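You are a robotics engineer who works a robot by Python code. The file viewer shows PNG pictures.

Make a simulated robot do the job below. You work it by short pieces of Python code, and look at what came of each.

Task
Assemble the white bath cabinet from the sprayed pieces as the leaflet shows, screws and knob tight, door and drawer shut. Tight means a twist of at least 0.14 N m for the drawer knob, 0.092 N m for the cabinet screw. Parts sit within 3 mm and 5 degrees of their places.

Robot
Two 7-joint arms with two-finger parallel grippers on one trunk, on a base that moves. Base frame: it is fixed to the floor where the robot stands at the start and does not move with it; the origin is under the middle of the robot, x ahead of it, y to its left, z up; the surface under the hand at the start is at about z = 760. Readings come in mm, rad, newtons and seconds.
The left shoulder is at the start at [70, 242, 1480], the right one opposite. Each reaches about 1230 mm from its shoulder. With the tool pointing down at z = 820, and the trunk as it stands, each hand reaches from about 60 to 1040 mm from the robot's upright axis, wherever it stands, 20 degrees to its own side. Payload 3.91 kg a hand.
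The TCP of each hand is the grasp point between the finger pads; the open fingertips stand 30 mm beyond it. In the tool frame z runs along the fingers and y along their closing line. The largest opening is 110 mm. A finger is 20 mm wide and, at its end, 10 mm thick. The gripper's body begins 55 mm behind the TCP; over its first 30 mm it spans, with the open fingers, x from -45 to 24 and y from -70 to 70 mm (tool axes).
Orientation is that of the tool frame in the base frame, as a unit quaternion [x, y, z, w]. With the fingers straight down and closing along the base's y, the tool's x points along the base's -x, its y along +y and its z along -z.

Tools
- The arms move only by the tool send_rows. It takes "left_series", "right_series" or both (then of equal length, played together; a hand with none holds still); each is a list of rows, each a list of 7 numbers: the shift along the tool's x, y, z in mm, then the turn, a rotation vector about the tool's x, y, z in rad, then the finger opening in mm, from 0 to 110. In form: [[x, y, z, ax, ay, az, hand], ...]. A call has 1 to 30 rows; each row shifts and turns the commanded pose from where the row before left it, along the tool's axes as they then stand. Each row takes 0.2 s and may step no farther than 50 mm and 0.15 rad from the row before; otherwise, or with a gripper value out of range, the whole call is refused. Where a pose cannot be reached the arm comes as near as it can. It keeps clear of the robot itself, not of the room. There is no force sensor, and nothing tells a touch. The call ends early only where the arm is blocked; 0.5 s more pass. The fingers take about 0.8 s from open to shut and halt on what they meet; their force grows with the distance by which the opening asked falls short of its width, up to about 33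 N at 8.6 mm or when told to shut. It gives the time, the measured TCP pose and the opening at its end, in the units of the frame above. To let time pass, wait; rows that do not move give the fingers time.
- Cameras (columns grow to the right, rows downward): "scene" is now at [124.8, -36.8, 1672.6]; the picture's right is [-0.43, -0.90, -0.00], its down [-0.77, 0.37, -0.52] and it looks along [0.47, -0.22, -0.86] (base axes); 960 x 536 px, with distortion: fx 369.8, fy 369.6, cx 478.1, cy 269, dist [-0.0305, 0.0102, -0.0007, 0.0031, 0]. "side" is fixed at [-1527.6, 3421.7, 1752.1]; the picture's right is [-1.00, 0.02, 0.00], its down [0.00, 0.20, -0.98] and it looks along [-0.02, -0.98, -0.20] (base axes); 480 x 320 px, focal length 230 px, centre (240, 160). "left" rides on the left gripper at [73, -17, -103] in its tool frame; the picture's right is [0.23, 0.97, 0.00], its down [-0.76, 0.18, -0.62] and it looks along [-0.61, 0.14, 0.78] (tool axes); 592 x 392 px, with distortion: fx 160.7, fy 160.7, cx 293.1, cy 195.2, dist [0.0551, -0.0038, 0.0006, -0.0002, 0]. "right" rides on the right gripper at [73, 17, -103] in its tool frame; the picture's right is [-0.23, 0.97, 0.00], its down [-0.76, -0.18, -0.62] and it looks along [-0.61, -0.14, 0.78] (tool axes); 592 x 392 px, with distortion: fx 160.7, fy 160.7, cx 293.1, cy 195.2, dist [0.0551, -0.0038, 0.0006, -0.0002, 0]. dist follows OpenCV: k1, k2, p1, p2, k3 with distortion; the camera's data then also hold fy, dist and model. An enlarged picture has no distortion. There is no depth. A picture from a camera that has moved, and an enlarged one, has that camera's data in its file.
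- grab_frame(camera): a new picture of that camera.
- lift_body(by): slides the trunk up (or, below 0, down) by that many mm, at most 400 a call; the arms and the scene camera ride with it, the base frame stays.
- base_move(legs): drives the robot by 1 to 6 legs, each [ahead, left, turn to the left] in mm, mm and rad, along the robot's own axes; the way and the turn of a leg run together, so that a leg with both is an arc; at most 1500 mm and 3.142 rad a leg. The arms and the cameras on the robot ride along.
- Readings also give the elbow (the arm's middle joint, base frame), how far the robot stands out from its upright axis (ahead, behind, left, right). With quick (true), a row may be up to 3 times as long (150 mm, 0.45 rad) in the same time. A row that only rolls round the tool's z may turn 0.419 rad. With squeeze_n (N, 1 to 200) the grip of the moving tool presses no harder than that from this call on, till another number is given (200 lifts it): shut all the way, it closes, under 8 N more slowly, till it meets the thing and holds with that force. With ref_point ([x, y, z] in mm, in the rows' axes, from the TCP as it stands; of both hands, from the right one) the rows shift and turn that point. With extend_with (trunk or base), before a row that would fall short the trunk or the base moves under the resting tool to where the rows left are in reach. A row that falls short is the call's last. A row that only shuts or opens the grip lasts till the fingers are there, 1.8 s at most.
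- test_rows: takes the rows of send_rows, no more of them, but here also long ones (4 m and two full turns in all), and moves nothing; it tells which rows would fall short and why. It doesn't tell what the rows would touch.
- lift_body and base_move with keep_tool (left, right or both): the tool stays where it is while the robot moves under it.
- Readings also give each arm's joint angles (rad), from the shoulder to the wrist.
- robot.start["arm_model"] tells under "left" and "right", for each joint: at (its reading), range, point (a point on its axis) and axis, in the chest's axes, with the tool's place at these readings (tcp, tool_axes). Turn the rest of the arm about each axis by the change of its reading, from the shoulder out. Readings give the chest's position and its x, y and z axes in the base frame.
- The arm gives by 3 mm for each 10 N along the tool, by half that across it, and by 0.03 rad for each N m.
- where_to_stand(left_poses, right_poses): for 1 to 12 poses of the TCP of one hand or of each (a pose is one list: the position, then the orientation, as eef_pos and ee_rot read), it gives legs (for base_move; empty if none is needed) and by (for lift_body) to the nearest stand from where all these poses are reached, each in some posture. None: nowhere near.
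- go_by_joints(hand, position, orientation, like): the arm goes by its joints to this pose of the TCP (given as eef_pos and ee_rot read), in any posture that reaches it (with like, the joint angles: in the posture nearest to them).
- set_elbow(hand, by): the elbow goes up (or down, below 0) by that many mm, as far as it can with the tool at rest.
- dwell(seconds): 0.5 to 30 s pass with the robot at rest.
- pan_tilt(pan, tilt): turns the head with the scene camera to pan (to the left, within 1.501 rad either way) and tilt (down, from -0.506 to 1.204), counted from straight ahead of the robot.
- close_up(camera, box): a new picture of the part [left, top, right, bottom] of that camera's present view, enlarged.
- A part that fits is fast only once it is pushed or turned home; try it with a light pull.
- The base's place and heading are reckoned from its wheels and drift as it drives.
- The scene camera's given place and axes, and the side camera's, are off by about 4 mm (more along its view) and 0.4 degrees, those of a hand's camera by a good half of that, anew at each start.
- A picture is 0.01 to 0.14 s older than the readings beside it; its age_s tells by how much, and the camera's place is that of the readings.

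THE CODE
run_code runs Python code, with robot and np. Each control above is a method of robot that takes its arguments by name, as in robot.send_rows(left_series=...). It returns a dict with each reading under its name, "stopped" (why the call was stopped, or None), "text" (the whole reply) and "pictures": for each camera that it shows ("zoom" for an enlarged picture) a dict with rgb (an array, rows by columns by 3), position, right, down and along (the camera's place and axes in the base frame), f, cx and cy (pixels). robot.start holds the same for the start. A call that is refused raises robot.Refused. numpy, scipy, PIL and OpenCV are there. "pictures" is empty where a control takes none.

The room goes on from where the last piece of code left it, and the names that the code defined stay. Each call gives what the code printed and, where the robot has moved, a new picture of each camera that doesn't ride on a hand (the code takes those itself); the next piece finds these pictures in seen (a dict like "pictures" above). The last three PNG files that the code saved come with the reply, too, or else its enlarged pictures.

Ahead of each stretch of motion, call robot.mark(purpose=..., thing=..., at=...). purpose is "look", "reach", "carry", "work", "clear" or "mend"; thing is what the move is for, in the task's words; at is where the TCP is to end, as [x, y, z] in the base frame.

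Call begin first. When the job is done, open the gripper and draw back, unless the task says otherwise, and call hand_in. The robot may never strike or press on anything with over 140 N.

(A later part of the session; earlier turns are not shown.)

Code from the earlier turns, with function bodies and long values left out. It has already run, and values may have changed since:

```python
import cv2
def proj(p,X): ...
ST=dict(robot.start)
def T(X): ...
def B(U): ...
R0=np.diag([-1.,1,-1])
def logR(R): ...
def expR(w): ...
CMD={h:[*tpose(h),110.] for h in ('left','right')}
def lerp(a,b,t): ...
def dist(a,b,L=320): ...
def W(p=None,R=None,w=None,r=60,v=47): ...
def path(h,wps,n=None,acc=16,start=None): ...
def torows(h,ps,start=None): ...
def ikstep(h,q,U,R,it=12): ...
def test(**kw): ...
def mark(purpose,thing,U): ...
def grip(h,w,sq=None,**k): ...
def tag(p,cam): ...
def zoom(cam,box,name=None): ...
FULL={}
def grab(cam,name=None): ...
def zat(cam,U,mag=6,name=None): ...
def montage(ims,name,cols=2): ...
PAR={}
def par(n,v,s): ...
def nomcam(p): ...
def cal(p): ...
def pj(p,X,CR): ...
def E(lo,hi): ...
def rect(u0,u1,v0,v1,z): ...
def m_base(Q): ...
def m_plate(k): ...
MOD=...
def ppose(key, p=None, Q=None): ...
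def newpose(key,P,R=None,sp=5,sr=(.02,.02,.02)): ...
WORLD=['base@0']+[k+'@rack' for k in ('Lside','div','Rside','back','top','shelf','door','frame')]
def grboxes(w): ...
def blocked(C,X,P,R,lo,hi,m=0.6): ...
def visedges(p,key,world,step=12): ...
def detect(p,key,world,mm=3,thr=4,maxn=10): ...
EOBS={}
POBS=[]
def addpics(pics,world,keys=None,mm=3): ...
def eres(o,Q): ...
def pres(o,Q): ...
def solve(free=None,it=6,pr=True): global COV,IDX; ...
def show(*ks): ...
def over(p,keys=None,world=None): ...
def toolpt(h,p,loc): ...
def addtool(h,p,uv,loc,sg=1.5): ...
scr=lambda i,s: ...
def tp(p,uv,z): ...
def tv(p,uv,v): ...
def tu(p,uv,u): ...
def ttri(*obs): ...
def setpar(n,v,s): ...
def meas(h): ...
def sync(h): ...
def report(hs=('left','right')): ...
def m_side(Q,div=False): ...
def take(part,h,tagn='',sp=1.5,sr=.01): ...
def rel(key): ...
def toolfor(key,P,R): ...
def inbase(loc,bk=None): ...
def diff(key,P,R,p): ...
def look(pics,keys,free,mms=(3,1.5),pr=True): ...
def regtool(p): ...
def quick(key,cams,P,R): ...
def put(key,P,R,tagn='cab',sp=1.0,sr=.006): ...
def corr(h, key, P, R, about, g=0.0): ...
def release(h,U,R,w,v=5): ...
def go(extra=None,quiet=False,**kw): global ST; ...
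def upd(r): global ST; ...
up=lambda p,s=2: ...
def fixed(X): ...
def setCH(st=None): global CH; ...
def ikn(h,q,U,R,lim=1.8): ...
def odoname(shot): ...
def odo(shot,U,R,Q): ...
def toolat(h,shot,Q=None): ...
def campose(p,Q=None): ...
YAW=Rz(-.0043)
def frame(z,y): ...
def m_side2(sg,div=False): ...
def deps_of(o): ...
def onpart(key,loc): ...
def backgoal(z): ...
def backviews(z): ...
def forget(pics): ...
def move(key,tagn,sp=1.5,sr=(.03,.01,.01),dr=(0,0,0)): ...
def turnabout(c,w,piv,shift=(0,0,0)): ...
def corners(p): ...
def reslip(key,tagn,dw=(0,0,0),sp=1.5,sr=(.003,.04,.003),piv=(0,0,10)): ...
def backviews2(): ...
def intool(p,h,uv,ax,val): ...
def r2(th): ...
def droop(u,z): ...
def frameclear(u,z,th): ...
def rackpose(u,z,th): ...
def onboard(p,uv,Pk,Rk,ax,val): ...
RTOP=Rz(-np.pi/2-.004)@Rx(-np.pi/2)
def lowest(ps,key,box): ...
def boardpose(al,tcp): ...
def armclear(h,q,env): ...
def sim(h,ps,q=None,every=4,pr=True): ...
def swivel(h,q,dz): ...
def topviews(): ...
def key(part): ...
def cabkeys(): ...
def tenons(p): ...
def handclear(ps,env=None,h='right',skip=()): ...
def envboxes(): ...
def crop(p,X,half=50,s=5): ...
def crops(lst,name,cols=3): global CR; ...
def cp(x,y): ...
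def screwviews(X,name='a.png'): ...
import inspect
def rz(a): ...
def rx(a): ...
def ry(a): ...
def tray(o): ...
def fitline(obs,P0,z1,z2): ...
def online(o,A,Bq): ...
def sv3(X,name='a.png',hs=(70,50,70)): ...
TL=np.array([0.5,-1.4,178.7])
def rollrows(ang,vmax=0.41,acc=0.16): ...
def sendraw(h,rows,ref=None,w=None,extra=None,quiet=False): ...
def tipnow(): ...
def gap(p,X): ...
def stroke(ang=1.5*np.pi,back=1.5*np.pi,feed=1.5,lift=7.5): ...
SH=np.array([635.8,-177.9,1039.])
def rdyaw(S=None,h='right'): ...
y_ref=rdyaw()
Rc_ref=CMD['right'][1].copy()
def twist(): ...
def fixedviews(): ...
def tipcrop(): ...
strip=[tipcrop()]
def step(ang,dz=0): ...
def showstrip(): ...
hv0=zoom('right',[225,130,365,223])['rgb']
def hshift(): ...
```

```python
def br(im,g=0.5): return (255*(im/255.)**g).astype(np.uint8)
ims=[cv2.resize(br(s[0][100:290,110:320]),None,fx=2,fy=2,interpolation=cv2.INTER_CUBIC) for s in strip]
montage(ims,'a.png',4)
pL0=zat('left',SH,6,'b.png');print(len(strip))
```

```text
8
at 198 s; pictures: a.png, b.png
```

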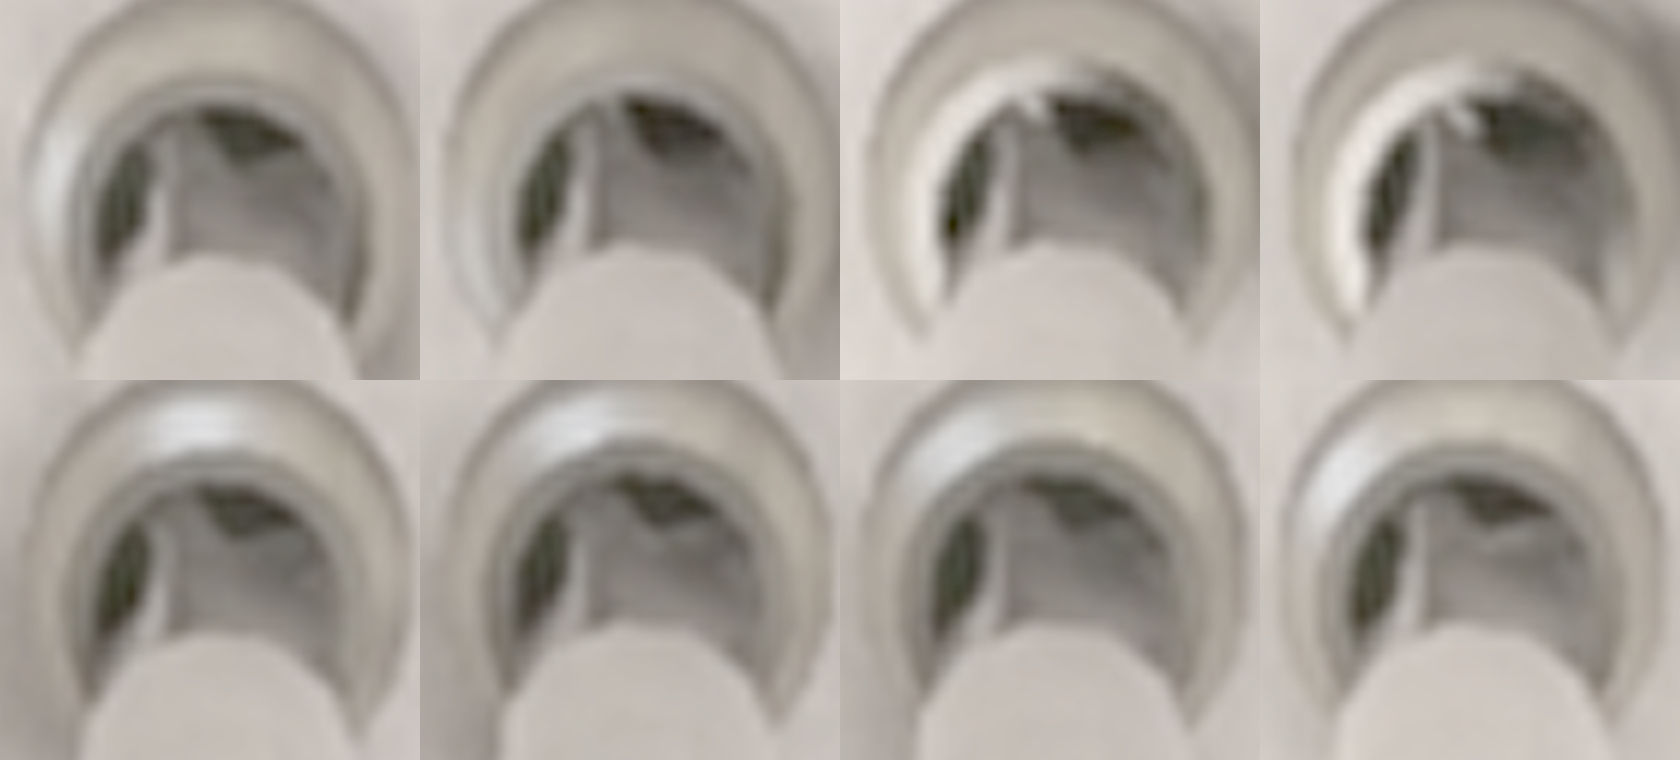

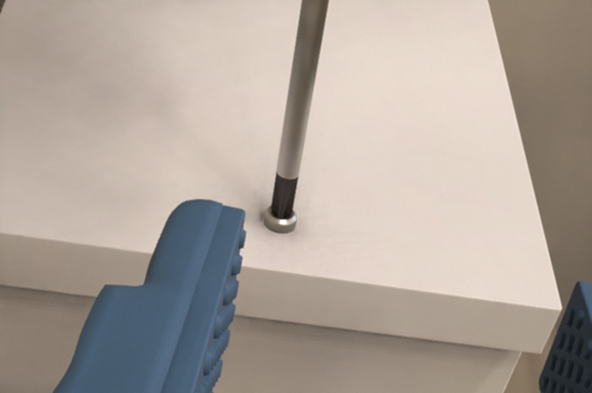

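```python
def lbox():
    return zoom('left',LB)['rgb']
c=proj(FULL['left'],B(SH));LB=[c[0]-49,c[1]-33,c[0]+49,c[1]+33];L0=lbox()
def shiftof(A,Bq,box):
    x0,y0,x1,y1=box;f=lambda im:cv2.GaussianBlur(im.astype(np.float32).mean(-1),(0,0),0.8)[y0:y1,x0:x1];M=np.eye(2,3,dtype=np.float32)
    cv2.findTransformECC(f(A),f(Bq),M,cv2.MOTION_TRANSLATION,(3,200,1e-7),None,1);return M[:,2].round(2)
def headmove():
    L1=lbox();print('head',shiftof(L0,L1,(258,218,304,240)),'top corner',shiftof(L0,L1,(500,280,562,350)),'finger',shiftof(L0,L1,(160,190,250,260)))
step(0.3);print('handle shift px',hshift());headmove()
```

```text
lag read 17.6 mrad, cam 24.5 mrad, z read 1211.3, w 28.9, J7 1.422
handle shift px [-1.4   0.83]
head [-0.91  0.66] top corner [-0.65  0.64] finger [0.03 0.02]
at 199 s; pictures: scene, side, 960_zoom.png, 961_zoom.png, 962_zoom.png
```

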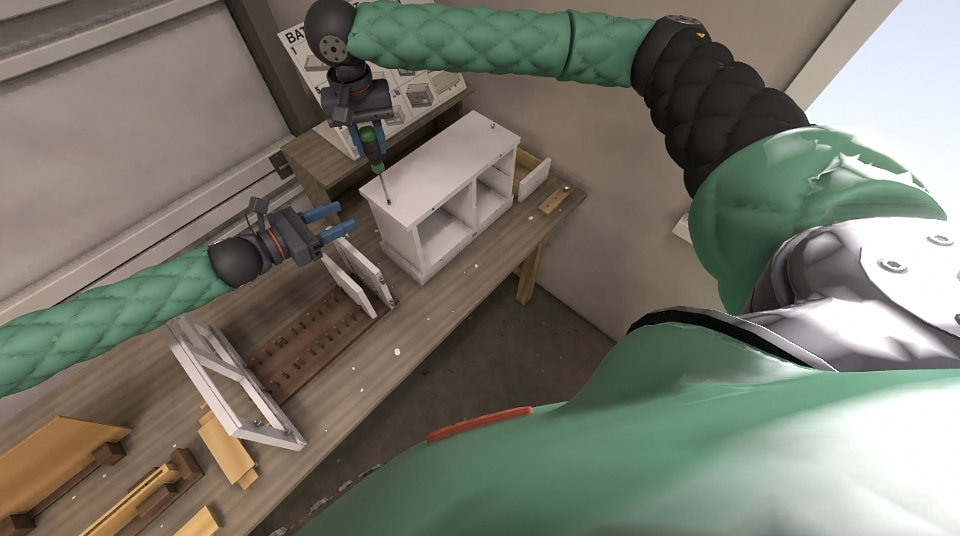

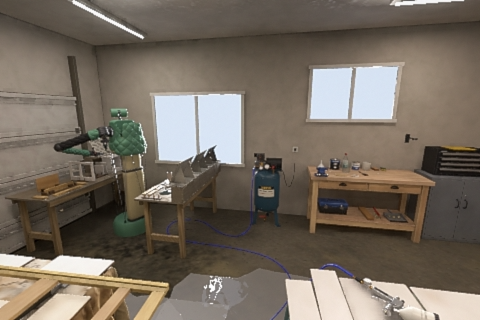

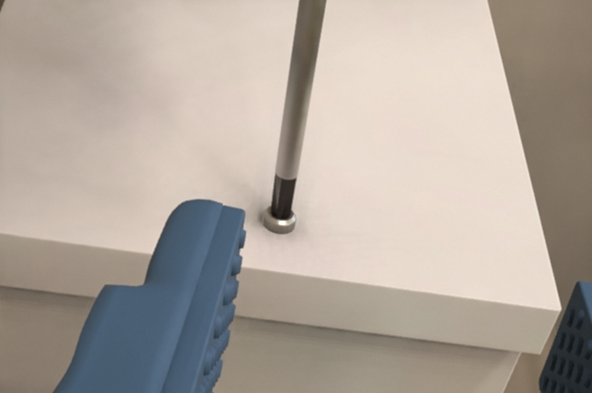

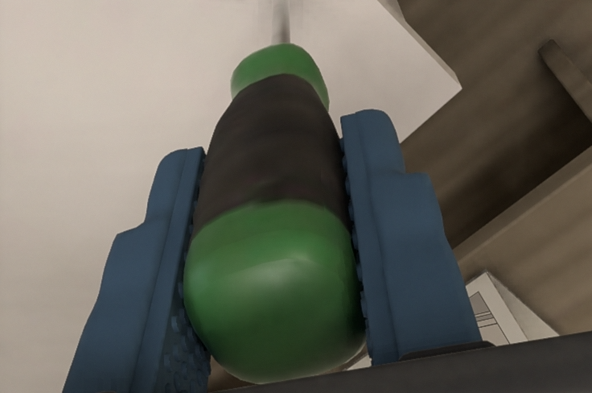

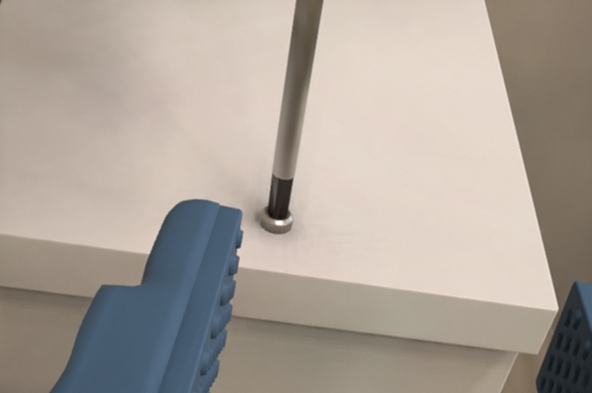

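```python
U,R,w=CMD['right'];yaw_now=logR(R@R0.T)[2];print(yaw_now)
SHR=np.array([635.0,-538.8,1040.9])
Rn=rz(2.3)@R0;Un=SHR+[0,0,9]-Rn@TL
ps=path('right',[W(U+[0,0,28],R,0,r=12,v=20),W([635,-360,1245],rz(0.85)@R0,0,r=100),W(Un+[0,8,10],rz(2.25)@R0,0,r=15),W(Un,Rn,0,v=20)])
print(len(ps),sim('right',ps,every=4)[1:]);print([round((b[0]+b[1]@TL)[2]) for b in ps])
mark('carry','screwdriver',Un)
go(right=ps)
a=sv3(SHR+[0,0,4],hs=(60,40,30))
```

```text
-0.6244257124357249
Traceback (most recent call last):
  File "code74", line 20, in sim
    q=np.array(ST[h+'_joint angles'] if q is None else q);me=0;mm=9;env=envboxes();mc=(1e9,'')
                                                                        ~~~~~~~~^^
  File "code83", line 20, in envboxes
    def envboxes(): return _env0()+[(n,np.zeros(3),np.eye(3),b) for n,b in EXTRA.items()]
                           ~~~~~^^
  File "code74", line 9, in envboxes
    for b in MOD[k_.split('@')[0]](PAR)[1][:1]: o.append((k_,*ppose(k_),b))
                                                              ~~~~~^^^^
  File "code21", line 51, in ppose
    Q=Q or PAR;x=Q[key];P,R=x[:3],expR(x[3:])@RB.get(key,np.eye(3));pl=key.split('@')[1]
                                              ^^^^^^
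AttributeError: 'numpy.ndarray' object has no attribute 'get'
at 199 s; pictures: none, as the robot has not moved
```

```python
import types,dis,gc
G=globals();used={}
def gl(co):
    s={i.argval for i in dis.get_instructions(co) if i.opname in('LOAD_GLOBAL',)}
    for c_ in co.co_consts:
        if isinstance(c_,types.CodeType): s|=gl(c_)
    return s
for n_,f_ in list(G.items()):
    if isinstance(f_,types.FunctionType) and f_.__globals__ is G:
        for x_ in gl(f_.__code__):
            if x_ in G: used.setdefault(x_,[]).append(n_)
mine='RB RA RH RP RV HO TL SH L0 LB A_ B_ a c t hh tip hole head res rx ry rz br step stroke strip twist gap online tray fitline Ro Gs YH Uh Un Rn UH UG Uo X q q0 S dr im ims h p uv yw e m n f i b w G RLa RLb RLu tl pl pr p1 p2 p3 nm zl SHR U R Ug ps qr'.split()
for x_ in mine:
    if x_ in used: print(x_,used[x_])
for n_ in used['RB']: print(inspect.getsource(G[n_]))
print(WORLD);print({k:np.round(v,3) for k,v in PAR.items() if '@' in str(k)})
```

```text
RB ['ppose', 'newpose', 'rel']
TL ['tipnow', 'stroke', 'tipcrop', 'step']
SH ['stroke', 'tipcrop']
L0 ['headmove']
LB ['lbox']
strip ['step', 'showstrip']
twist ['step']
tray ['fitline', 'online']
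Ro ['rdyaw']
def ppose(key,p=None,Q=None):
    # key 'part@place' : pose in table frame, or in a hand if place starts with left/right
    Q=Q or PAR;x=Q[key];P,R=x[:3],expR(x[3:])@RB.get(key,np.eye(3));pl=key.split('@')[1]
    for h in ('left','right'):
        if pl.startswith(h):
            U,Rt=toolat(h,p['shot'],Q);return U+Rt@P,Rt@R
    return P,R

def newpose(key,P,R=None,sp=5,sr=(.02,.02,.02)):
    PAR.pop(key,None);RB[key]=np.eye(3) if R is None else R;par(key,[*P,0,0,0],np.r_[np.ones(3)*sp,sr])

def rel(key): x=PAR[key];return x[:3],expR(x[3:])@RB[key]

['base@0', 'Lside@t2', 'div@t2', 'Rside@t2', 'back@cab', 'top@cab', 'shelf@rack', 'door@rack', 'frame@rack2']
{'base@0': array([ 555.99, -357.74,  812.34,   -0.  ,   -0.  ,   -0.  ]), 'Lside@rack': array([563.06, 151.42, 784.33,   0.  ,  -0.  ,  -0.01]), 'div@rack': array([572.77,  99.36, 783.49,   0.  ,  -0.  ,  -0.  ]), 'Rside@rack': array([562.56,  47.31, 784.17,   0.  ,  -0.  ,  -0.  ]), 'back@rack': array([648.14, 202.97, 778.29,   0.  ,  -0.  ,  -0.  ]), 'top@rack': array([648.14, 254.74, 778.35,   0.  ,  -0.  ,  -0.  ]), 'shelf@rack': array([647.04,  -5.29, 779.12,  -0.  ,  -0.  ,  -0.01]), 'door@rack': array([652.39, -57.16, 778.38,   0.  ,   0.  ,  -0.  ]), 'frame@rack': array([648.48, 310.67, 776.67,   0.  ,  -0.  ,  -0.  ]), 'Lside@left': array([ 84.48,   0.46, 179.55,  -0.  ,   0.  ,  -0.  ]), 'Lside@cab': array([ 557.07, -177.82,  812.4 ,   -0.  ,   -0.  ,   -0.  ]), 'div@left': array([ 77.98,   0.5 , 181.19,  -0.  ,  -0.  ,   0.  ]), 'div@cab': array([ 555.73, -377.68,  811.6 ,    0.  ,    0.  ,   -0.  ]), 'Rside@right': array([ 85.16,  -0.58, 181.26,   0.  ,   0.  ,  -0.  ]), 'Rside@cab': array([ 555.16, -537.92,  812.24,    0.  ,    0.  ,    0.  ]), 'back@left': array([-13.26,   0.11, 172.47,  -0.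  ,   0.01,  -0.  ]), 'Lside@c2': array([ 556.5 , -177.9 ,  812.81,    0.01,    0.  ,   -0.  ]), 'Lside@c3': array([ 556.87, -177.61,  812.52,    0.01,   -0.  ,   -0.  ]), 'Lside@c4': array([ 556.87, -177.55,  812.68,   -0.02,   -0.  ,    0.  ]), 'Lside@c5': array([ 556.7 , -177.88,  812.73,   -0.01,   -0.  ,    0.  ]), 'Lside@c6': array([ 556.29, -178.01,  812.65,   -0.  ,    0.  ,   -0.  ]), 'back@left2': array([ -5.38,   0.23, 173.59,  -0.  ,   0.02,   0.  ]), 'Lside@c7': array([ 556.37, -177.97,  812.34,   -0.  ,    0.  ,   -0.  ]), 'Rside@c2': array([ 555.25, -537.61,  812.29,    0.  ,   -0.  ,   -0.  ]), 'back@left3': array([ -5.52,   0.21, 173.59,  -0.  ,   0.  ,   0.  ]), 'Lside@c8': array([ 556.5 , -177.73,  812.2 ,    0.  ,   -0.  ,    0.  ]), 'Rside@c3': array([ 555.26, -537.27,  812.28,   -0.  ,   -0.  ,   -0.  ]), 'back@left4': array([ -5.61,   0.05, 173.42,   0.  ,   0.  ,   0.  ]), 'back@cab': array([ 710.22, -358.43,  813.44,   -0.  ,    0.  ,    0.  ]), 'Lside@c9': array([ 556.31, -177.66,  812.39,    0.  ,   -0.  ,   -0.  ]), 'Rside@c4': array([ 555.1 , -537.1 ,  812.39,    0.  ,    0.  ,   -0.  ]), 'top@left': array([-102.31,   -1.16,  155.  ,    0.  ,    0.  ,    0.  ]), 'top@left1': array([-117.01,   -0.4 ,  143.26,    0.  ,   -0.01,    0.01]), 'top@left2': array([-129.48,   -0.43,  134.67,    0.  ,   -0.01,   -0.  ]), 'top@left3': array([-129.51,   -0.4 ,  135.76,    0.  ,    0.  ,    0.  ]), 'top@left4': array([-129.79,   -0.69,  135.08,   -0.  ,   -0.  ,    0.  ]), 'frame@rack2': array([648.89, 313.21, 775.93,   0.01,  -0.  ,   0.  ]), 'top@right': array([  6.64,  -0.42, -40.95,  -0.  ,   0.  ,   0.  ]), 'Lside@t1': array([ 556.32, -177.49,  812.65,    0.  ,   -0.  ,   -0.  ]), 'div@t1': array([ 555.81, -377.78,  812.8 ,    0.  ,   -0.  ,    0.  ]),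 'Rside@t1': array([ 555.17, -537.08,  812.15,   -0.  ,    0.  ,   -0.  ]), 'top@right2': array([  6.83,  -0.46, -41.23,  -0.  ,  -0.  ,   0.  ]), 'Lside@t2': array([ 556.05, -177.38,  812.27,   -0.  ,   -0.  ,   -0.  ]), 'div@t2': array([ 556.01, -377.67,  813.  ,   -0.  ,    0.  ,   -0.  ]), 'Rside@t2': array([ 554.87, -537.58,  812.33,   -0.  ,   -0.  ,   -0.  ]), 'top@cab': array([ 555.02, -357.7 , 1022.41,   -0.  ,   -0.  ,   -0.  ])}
at 199 s; pictures: none, as the robot has not moved
```

```python
c_=[o for o in gc.get_objects() if isinstance(o,dict) and 'top@cab' in o and isinstance(o['top@cab'],np.ndarray) and o['top@cab'].shape==(3,3)]
print(len(c_))
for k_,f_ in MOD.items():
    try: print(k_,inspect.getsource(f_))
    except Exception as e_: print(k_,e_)
print(YAW,RTOP)
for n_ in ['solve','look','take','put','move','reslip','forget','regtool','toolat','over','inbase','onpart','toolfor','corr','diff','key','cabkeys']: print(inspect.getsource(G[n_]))
```

```text
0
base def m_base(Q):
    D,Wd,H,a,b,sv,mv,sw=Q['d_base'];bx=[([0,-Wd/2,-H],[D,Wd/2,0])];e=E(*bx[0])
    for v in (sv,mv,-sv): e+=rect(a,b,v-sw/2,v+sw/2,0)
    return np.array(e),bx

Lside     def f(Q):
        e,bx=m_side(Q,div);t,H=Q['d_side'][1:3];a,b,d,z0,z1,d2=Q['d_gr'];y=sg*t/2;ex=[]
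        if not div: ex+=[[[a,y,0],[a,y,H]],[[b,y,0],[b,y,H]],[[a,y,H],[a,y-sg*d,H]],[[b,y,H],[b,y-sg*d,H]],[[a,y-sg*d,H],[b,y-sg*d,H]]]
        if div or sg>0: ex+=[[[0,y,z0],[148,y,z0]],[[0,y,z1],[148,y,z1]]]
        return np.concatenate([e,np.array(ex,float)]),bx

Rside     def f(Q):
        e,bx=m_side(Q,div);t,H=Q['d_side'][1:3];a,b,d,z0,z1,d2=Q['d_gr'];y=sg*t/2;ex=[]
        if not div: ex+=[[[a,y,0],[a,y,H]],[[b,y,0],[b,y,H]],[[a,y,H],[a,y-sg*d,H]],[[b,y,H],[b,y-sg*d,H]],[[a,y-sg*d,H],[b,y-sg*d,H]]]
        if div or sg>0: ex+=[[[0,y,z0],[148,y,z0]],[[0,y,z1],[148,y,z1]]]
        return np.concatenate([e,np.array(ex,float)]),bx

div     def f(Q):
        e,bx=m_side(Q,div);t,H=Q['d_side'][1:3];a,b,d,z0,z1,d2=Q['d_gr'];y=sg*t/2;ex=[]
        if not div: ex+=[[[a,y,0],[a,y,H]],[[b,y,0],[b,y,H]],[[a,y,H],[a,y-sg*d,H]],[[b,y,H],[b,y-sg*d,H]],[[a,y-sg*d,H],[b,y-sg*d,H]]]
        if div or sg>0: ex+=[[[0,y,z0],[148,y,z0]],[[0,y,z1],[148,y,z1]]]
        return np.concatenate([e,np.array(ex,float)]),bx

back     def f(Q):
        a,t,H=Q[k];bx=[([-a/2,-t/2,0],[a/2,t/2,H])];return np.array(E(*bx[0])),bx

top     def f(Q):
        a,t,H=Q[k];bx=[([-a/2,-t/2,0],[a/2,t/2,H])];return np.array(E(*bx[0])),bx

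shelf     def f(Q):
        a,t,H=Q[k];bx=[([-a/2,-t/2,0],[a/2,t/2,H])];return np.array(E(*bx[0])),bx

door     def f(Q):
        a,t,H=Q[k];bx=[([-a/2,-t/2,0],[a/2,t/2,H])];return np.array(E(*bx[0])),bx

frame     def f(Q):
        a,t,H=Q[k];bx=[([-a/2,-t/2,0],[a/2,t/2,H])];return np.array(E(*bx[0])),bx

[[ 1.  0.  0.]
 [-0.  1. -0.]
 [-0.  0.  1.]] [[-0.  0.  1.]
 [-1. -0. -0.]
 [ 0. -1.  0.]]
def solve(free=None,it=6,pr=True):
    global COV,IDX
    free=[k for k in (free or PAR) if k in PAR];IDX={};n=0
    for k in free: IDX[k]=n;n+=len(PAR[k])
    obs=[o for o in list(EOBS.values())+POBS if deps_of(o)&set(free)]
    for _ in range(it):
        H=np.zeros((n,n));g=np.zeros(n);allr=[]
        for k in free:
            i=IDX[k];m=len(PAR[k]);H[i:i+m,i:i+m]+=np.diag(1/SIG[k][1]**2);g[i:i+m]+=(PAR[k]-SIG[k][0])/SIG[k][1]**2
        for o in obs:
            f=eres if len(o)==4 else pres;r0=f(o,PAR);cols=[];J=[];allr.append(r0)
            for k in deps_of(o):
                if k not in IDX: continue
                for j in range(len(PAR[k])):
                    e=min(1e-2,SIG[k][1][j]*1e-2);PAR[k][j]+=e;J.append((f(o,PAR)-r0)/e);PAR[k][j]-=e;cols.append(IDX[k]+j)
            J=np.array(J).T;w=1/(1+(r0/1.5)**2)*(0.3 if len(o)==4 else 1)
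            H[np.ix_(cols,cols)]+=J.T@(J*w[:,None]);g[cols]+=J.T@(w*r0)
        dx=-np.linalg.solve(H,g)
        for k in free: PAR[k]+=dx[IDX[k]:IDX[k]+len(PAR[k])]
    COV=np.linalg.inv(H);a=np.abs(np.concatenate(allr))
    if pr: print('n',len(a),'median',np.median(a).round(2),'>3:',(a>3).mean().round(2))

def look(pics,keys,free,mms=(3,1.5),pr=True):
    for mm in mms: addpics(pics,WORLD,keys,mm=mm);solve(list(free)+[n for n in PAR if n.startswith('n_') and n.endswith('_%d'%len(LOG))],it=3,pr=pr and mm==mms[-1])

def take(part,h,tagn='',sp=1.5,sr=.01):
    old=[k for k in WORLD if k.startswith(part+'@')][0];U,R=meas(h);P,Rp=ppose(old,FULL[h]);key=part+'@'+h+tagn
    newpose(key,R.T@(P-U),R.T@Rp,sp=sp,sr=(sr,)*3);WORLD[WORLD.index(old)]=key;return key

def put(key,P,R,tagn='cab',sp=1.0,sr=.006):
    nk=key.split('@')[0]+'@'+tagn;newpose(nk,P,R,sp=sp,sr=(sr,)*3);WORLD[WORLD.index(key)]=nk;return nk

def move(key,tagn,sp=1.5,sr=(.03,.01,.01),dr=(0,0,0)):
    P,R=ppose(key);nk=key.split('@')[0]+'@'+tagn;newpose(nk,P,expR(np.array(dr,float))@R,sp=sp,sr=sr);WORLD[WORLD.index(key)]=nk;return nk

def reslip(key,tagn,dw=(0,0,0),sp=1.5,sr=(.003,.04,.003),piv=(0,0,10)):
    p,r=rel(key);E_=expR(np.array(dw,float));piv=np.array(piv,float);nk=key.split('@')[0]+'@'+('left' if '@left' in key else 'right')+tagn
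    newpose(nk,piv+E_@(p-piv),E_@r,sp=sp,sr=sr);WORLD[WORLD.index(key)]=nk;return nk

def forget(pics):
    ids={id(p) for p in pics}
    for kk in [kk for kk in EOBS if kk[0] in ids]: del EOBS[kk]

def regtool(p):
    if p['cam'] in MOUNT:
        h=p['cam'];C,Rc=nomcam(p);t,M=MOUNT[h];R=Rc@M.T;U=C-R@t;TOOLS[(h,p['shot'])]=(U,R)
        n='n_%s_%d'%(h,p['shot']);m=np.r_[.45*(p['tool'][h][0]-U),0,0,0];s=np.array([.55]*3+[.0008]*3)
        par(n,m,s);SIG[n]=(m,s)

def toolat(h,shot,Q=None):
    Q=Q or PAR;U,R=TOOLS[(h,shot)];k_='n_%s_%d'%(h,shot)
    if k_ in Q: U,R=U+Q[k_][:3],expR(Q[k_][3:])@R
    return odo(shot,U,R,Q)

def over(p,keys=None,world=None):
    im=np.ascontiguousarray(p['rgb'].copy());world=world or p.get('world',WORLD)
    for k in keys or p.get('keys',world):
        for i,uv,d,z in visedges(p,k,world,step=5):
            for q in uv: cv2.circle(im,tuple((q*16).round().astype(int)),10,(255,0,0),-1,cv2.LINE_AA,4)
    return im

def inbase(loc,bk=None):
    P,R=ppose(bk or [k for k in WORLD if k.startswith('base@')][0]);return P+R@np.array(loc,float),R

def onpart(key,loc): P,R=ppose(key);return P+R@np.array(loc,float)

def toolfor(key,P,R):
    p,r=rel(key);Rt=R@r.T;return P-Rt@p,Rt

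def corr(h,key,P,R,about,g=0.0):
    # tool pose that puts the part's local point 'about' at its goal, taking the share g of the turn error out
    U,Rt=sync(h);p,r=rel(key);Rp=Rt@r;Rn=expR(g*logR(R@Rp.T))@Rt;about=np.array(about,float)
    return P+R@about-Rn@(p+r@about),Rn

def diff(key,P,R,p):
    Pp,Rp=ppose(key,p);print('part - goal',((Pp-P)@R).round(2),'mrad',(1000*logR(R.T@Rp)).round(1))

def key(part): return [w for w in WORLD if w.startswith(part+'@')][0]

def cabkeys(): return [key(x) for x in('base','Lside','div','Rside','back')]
at 199 s; pictures: none, as the robot has not moved
```

```python
RB={}
o_=next(iter(EOBS.values())); print([type(x) for x in o_],o_[1])
keep={'base@0','shelf@rack','door@rack'}
for kk in [kk for kk,o in EOBS.items() if o[1] not in keep]: del EOBS[kk]
for k_ in keep: RB[k_]=np.eye(3)
Rb_=ppose('base@0')[1]
for k_,R_ in [('Lside@t2',Rb_),('div@t2',Rb_),('Rside@t2',Rb_),('back@cab',Rb_@rz(-np.pi/2)),('top@cab',Rb_@RTOP),('frame@rack2',expR(PAR['frame@rack2'][3:]))]:
    newpose(k_,PAR[k_][:3].copy(),R_,sp=0.7,sr=(.003,)*3)
ps_=zat('scene',[640,-100,900],2)
Image=__import__('PIL.Image').Image;Image.fromarray(over(ps_)).save('a.png')
print(len(EOBS),len(POBS))
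```

```text
[<class 'dict'>, <class 'str'>, <class 'numpy.ndarray'>, <class 'numpy.ndarray'>] base@0
283 33
at 199 s; pictures: a.png
```

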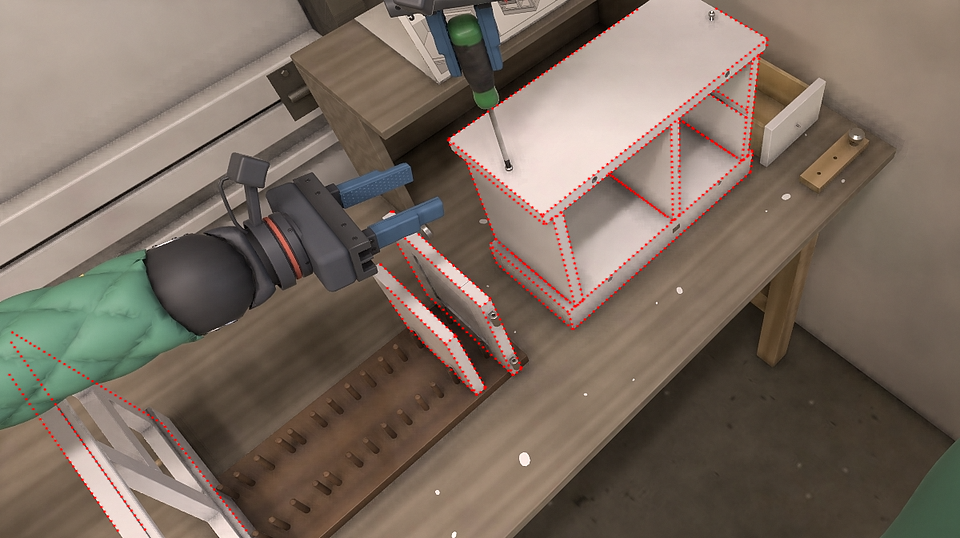

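```python
print(len(ps),sim('right',ps,every=4)[1:]);print([round((b[0]+b[1]@TL)[2]) for b in ps])
assert sim('right',ps,pr=False)[1]>30
mark('carry','screwdriver',Un)
go(right=ps)
a=sv3(SHR+[0,0,4],hs=(60,40,30))
```

```text
3 [ 637. -210. 1237.] [ 1.31  0.72 -1.33  1.91  1.41 -1.69  1.15] elb [ 252. -532. 1378.] wr [ 628. -207. 1434.] (147, 'upper-win') 
7 [ 636. -278. 1241.] [ 1.33  0.8  -1.34  1.87  1.43 -1.67  0.49] elb [ 215. -555. 1394.] wr [ 627. -274. 1438.] (108, 'upper-win') 
11 [ 635. -345. 1244.] [ 1.35  0.87 -1.35  1.81  1.44 -1.65 -0.18] elb [ 183. -571. 1407.] wr [ 626. -342. 1441.] (80, 'upper-win') 
15 [ 635. -412. 1243.] [ 1.36  0.93 -1.36  1.74  1.46 -1.63 -0.85] elb [ 156. -582. 1416.] wr [ 625. -409. 1440.] (61, 'upper-win') 
19 [ 634. -479. 1241.] [ 1.37  0.97 -1.38  1.65  1.46 -1.61 -1.52] elb [ 138. -589. 1423.] wr [ 625. -476. 1438.] (51, 'upper-win') 
23 [ 634. -536. 1232.] [ 1.38  0.99 -1.39  1.56  1.47 -1.59 -2.09] elb [ 128. -592. 1425.] wr [ 625. -533. 1429.] (48, 'upper-win') 
24 [ 634. -539. 1229.] [ 1.37  0.99 -1.39  1.55  1.46 -1.58 -2.11] elb [ 127. -592. 1424.] wr [ 625. -536. 1426.] (48, 'upper-win') 
right min clearance (48, 'upper-win') max err 0.001 limit margin 0.3
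25 (48, np.float64(0.0009913538120147726), np.float64(0.2997009892636273))
[1036, 1056, 1057, 1058, 1059, 1060, 1061, 1062, 1063, 1064, 1065, 1065, 1065, 1065, 1065, 1064, 1064, 1063, 1062, 1062, 1061, 1061, 1060, 1054, 1050]
t 204.9 rows 25
right at [ 636.5 -539.3 1230. ] err [2.9 0.1 1.4] mrad [3. 1. 3.] read-cam [12.1  7.  -0.3] w 28.9 q [ 1.39  0.96 -1.4   1.54  1.46 -1.58 -2.12] elb [ 138. -588. 1426.]
at 205 s; pictures: scene, side, a.png
```

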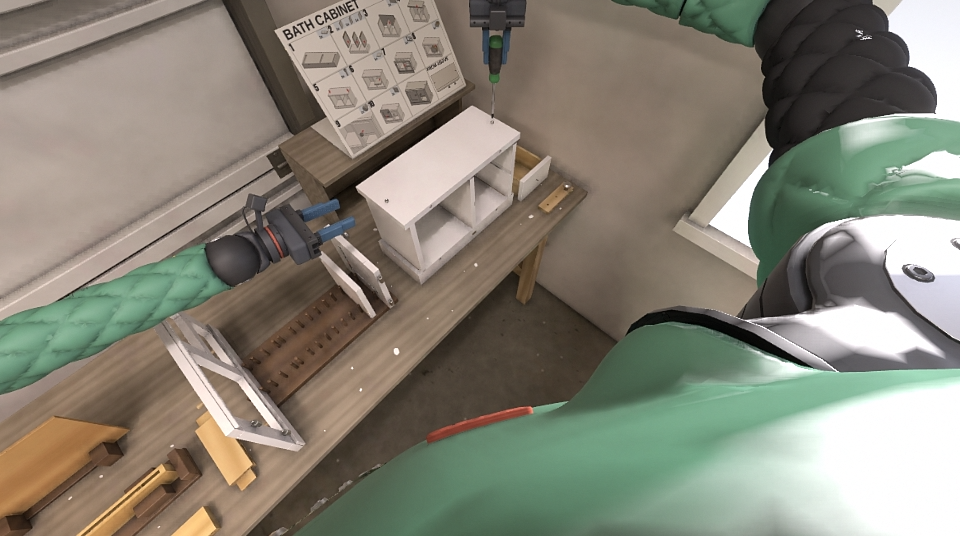

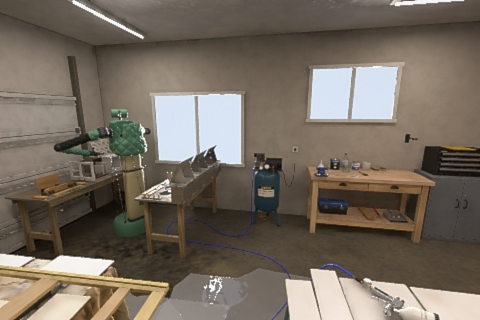

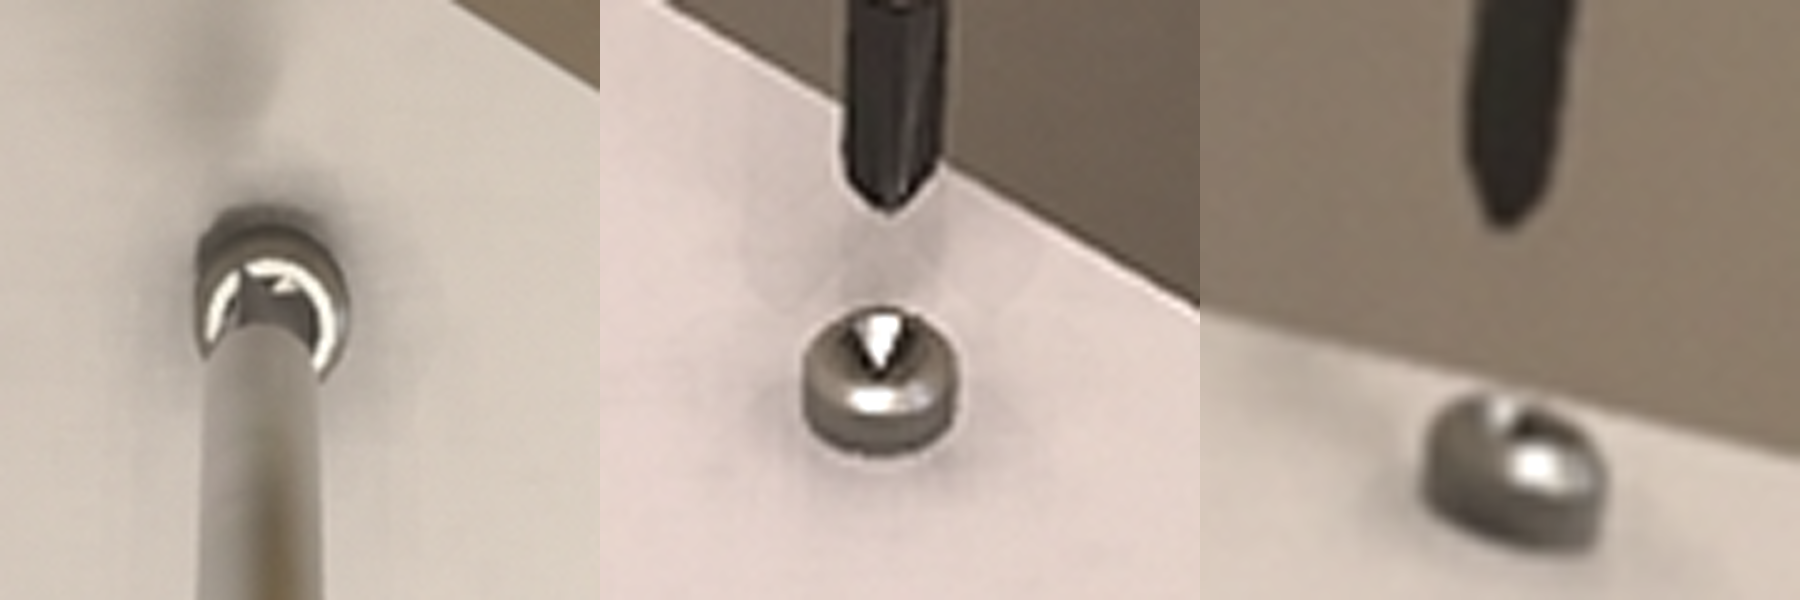

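```python
print('head',ttri(cp(270,312),cp(881,350),cp(1520,428)),'tip',ttri(cp(889,213),cp(1503,234)),tipnow())
pa=zat('scene',[580,-540,1010],6);pb=zat('scene',[580,-380,1000],6);pc=zat('scene',[580,-180,1000],6);pd=zat('scene',[560,-540,830],6)
montage([over(pa),over(pb),over(pc),over(pd)],'a.png',2)
```

```text
head (array([ 634.9, -536.8, 1041.6]), [1.1, 1.1, 1.7]) tip (array([ 636.1, -539. , 1048.9]), [1.3, 1.3]) [ 637.7 -538.1 1051.3]
at 205 s; pictures: a.png
```

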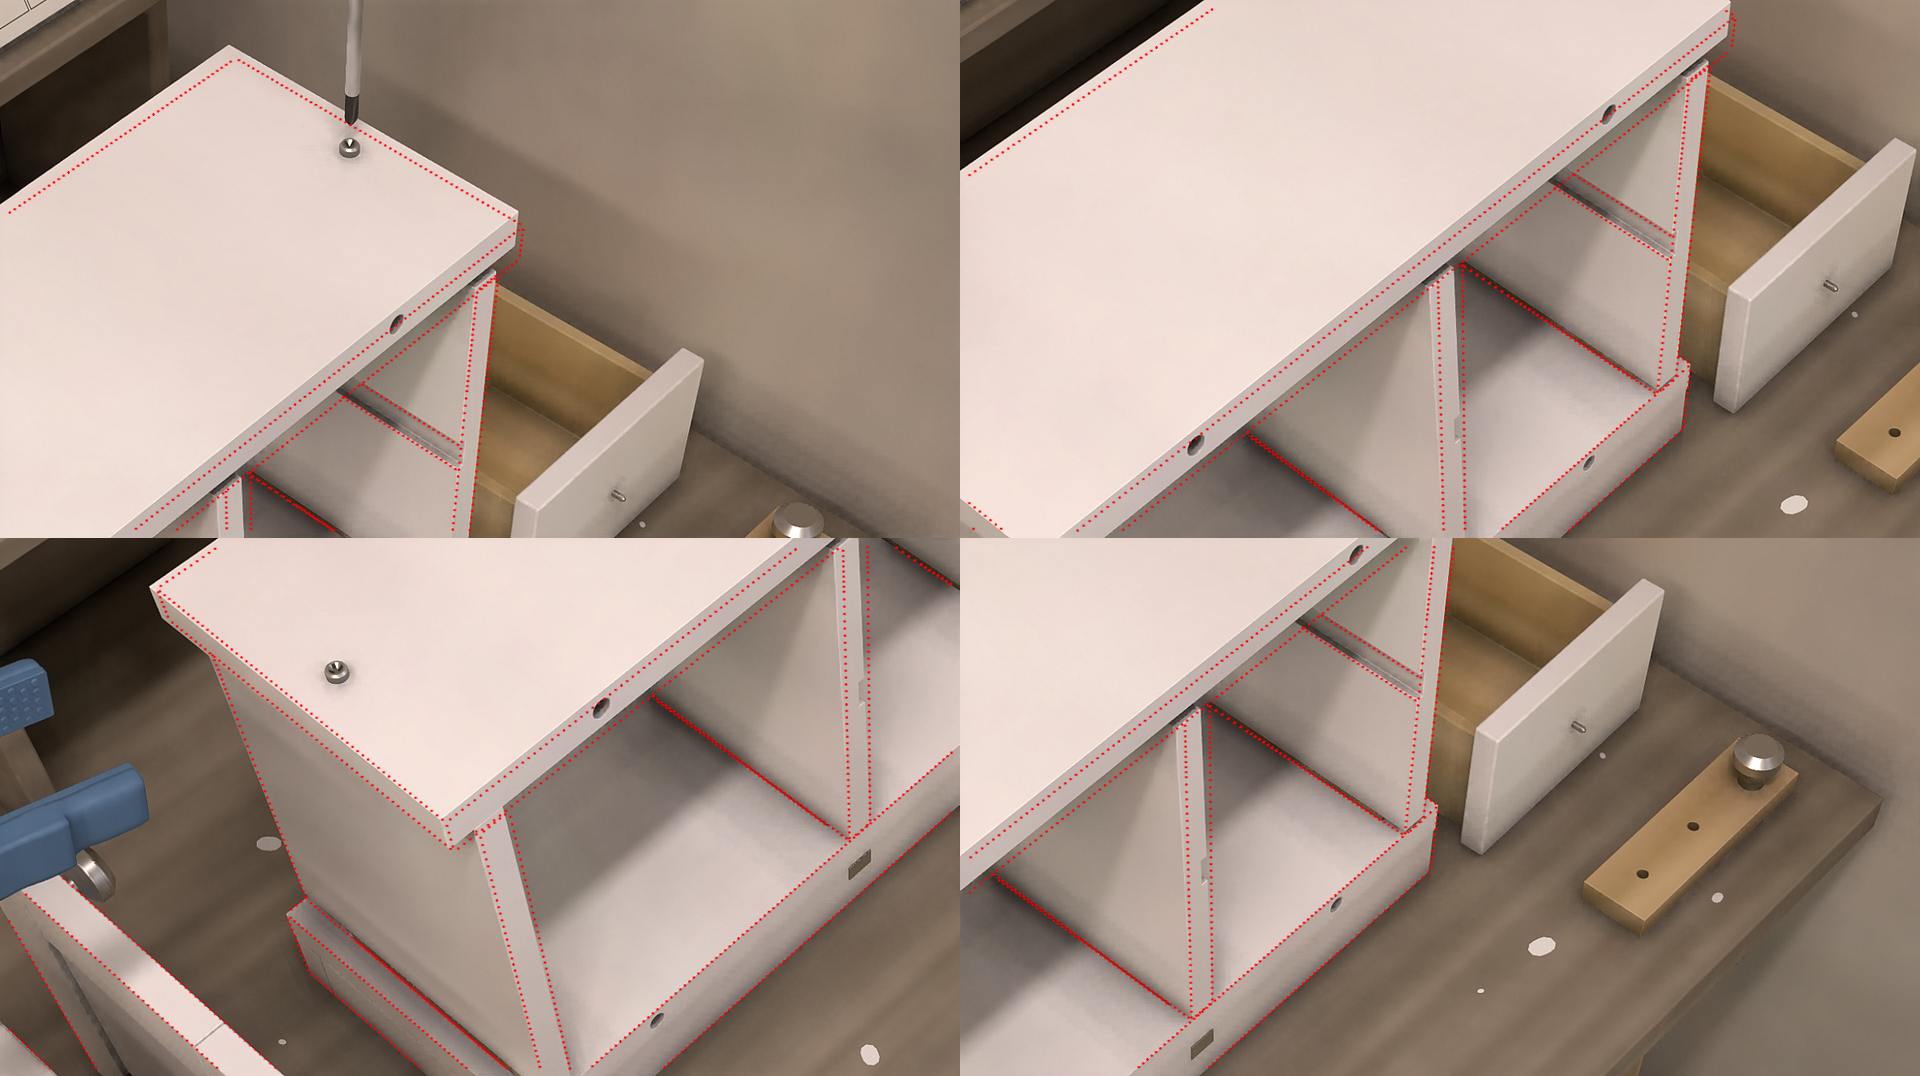

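```python
kt=move(key('top'),'s1',sp=4,sr=(.03,.02,.01));kl=move(key('Lside'),'s1',sp=3,sr=(.03,.01,.01));kd=move(key('div'),'s1',sp=2);kr=move(key('Rside'),'s1',sp=2);kb=move(key('back'),'s1',sp=2,sr=(.01,.02,.01))
PAR[kt][:3]+=[0,3,3];PAR[kt][3]=-0.016;PAR[kl][3]=-0.012
pe=zat('scene',[600,-180,850],6);pf=zat('scene',[580,-380,860],6)
pl1=zat('left',[635,-170,1000],2.5);pl2=zat('left',[600,-540,1030],6);pr1=zat('right',[620,-520,1030],2.5)
pics=[pa,pb,pc,pd,pe,pf,pl1,pl2,pr1]
look(pics,[kt,kl,kd,kr,kb,'base@0'],[kt,kl,kd,kr,kb],mms=(3,2,1.2))
def cabrep():
    Pb,Rb=ppose(key('base'))
    for part,loc,Rn_ in [('Lside',[0,180,0],np.eye(3)),('div',[0,-20,0],np.eye(3)),('Rside',[0,-180,0],np.eye(3)),('back',[154.2,0,1],rz(-np.pi/2)),('top',[0,0,209.5],RTOP)]:
        P,R=ppose(key(part));print(part,((P-Pb)@Rb-loc).round(1),'mrad',(1000*logR(Rb.T@R@Rn_.T)).round(1))
cabrep()
montage([over(pa),over(pc),over(pe),over(pf)],'a.png',2);montage([pl1['rgb'],pl2['rgb'],pr1['rgb']],'b.png',3)
```

```text
n 1122 median 0.23 >3: 0.0
Lside [-0.6  0.6  1.7] mrad [-4.8  7.  -1.4]
div [-0.4  0.5  1. ] mrad [-9.4 18.1 -2.5]
Rside [-0.2 -0.4  2. ] mrad [-11.3   1.6  -3.1]
back [ 0.  -0.   0.1] mrad [-0.  0. -0.]
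top [-0.1  1.9  5.9] mrad [-9.7  0.4  4.6]
at 205 s; pictures: a.png, b.png
```

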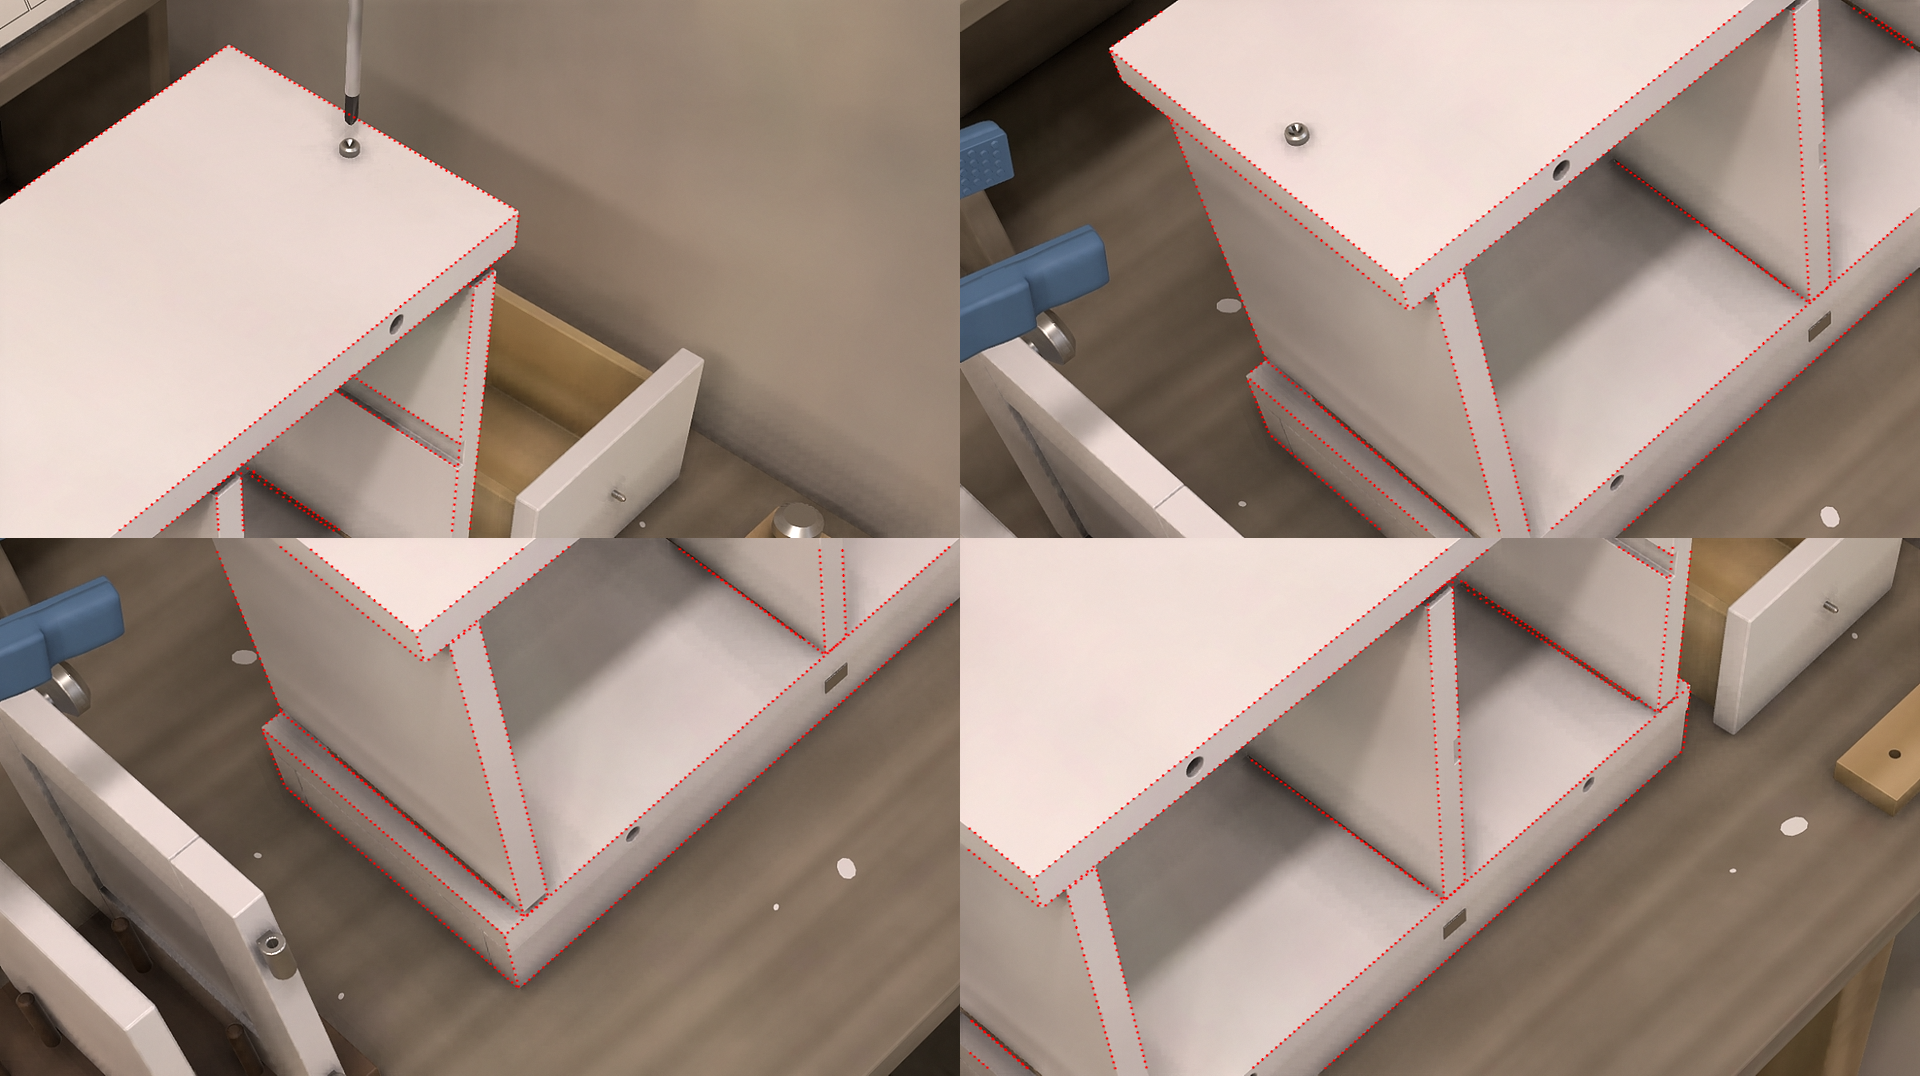

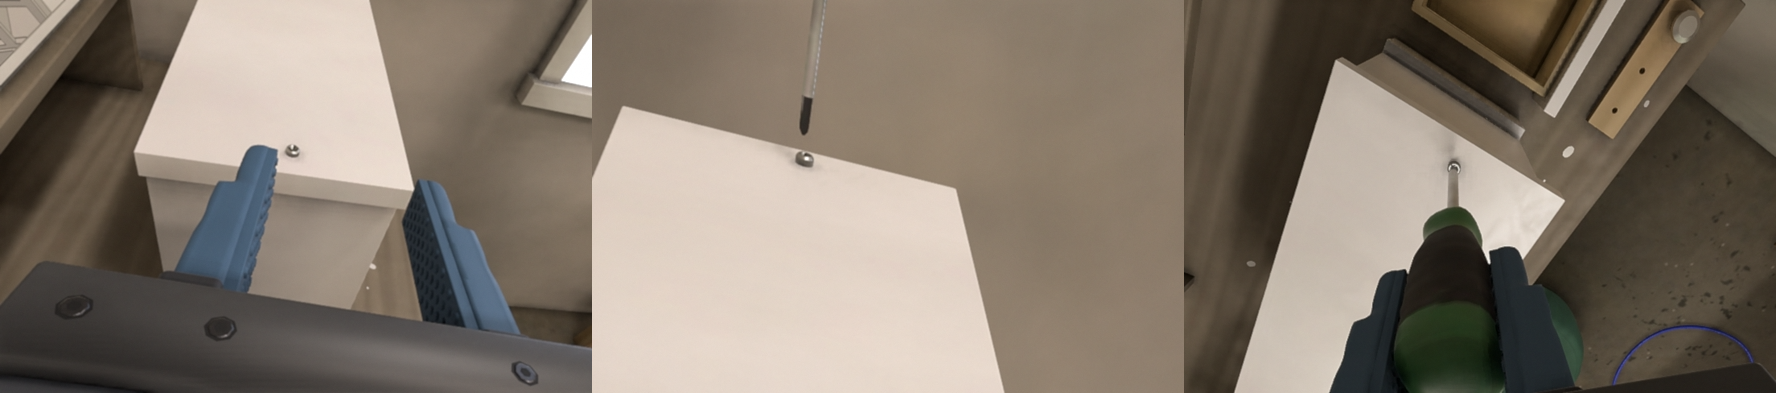

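```python
for k_ in PAR:
    if str(k_).startswith('d_'): print(k_,PAR[k_].round(1))
L_=[[556,-178,815],[570,-378,815],[556,-538,815],[560,-378,1015],[560,-538,1015],[650,-372,815]]
crops([(zat('scene',X_,6),X_,75,4) for X_ in L_],'a.png')
```

```text
d_grip [ 23.8  25.   45.5 -64.8   9.7  29.1]
d_base [169.6 399.9  50.1  14.3 135.2 179.9 -19.9  15.6]
d_side [169.6  14.8 200.5  14.7 134.4   6.1 149.6]
d_back [353.6   5.8 198.4]
d_top [399.8  17.7 169.7]
d_shelf [151.3  14.8 149.8]
d_door [189.7  14.8 185. ]
d_frame [399.5  15.9 269.9]
d_gr [151.  158.1   5.1  93.4 108.9   4. ]
at 205 s; pictures: a.png
```

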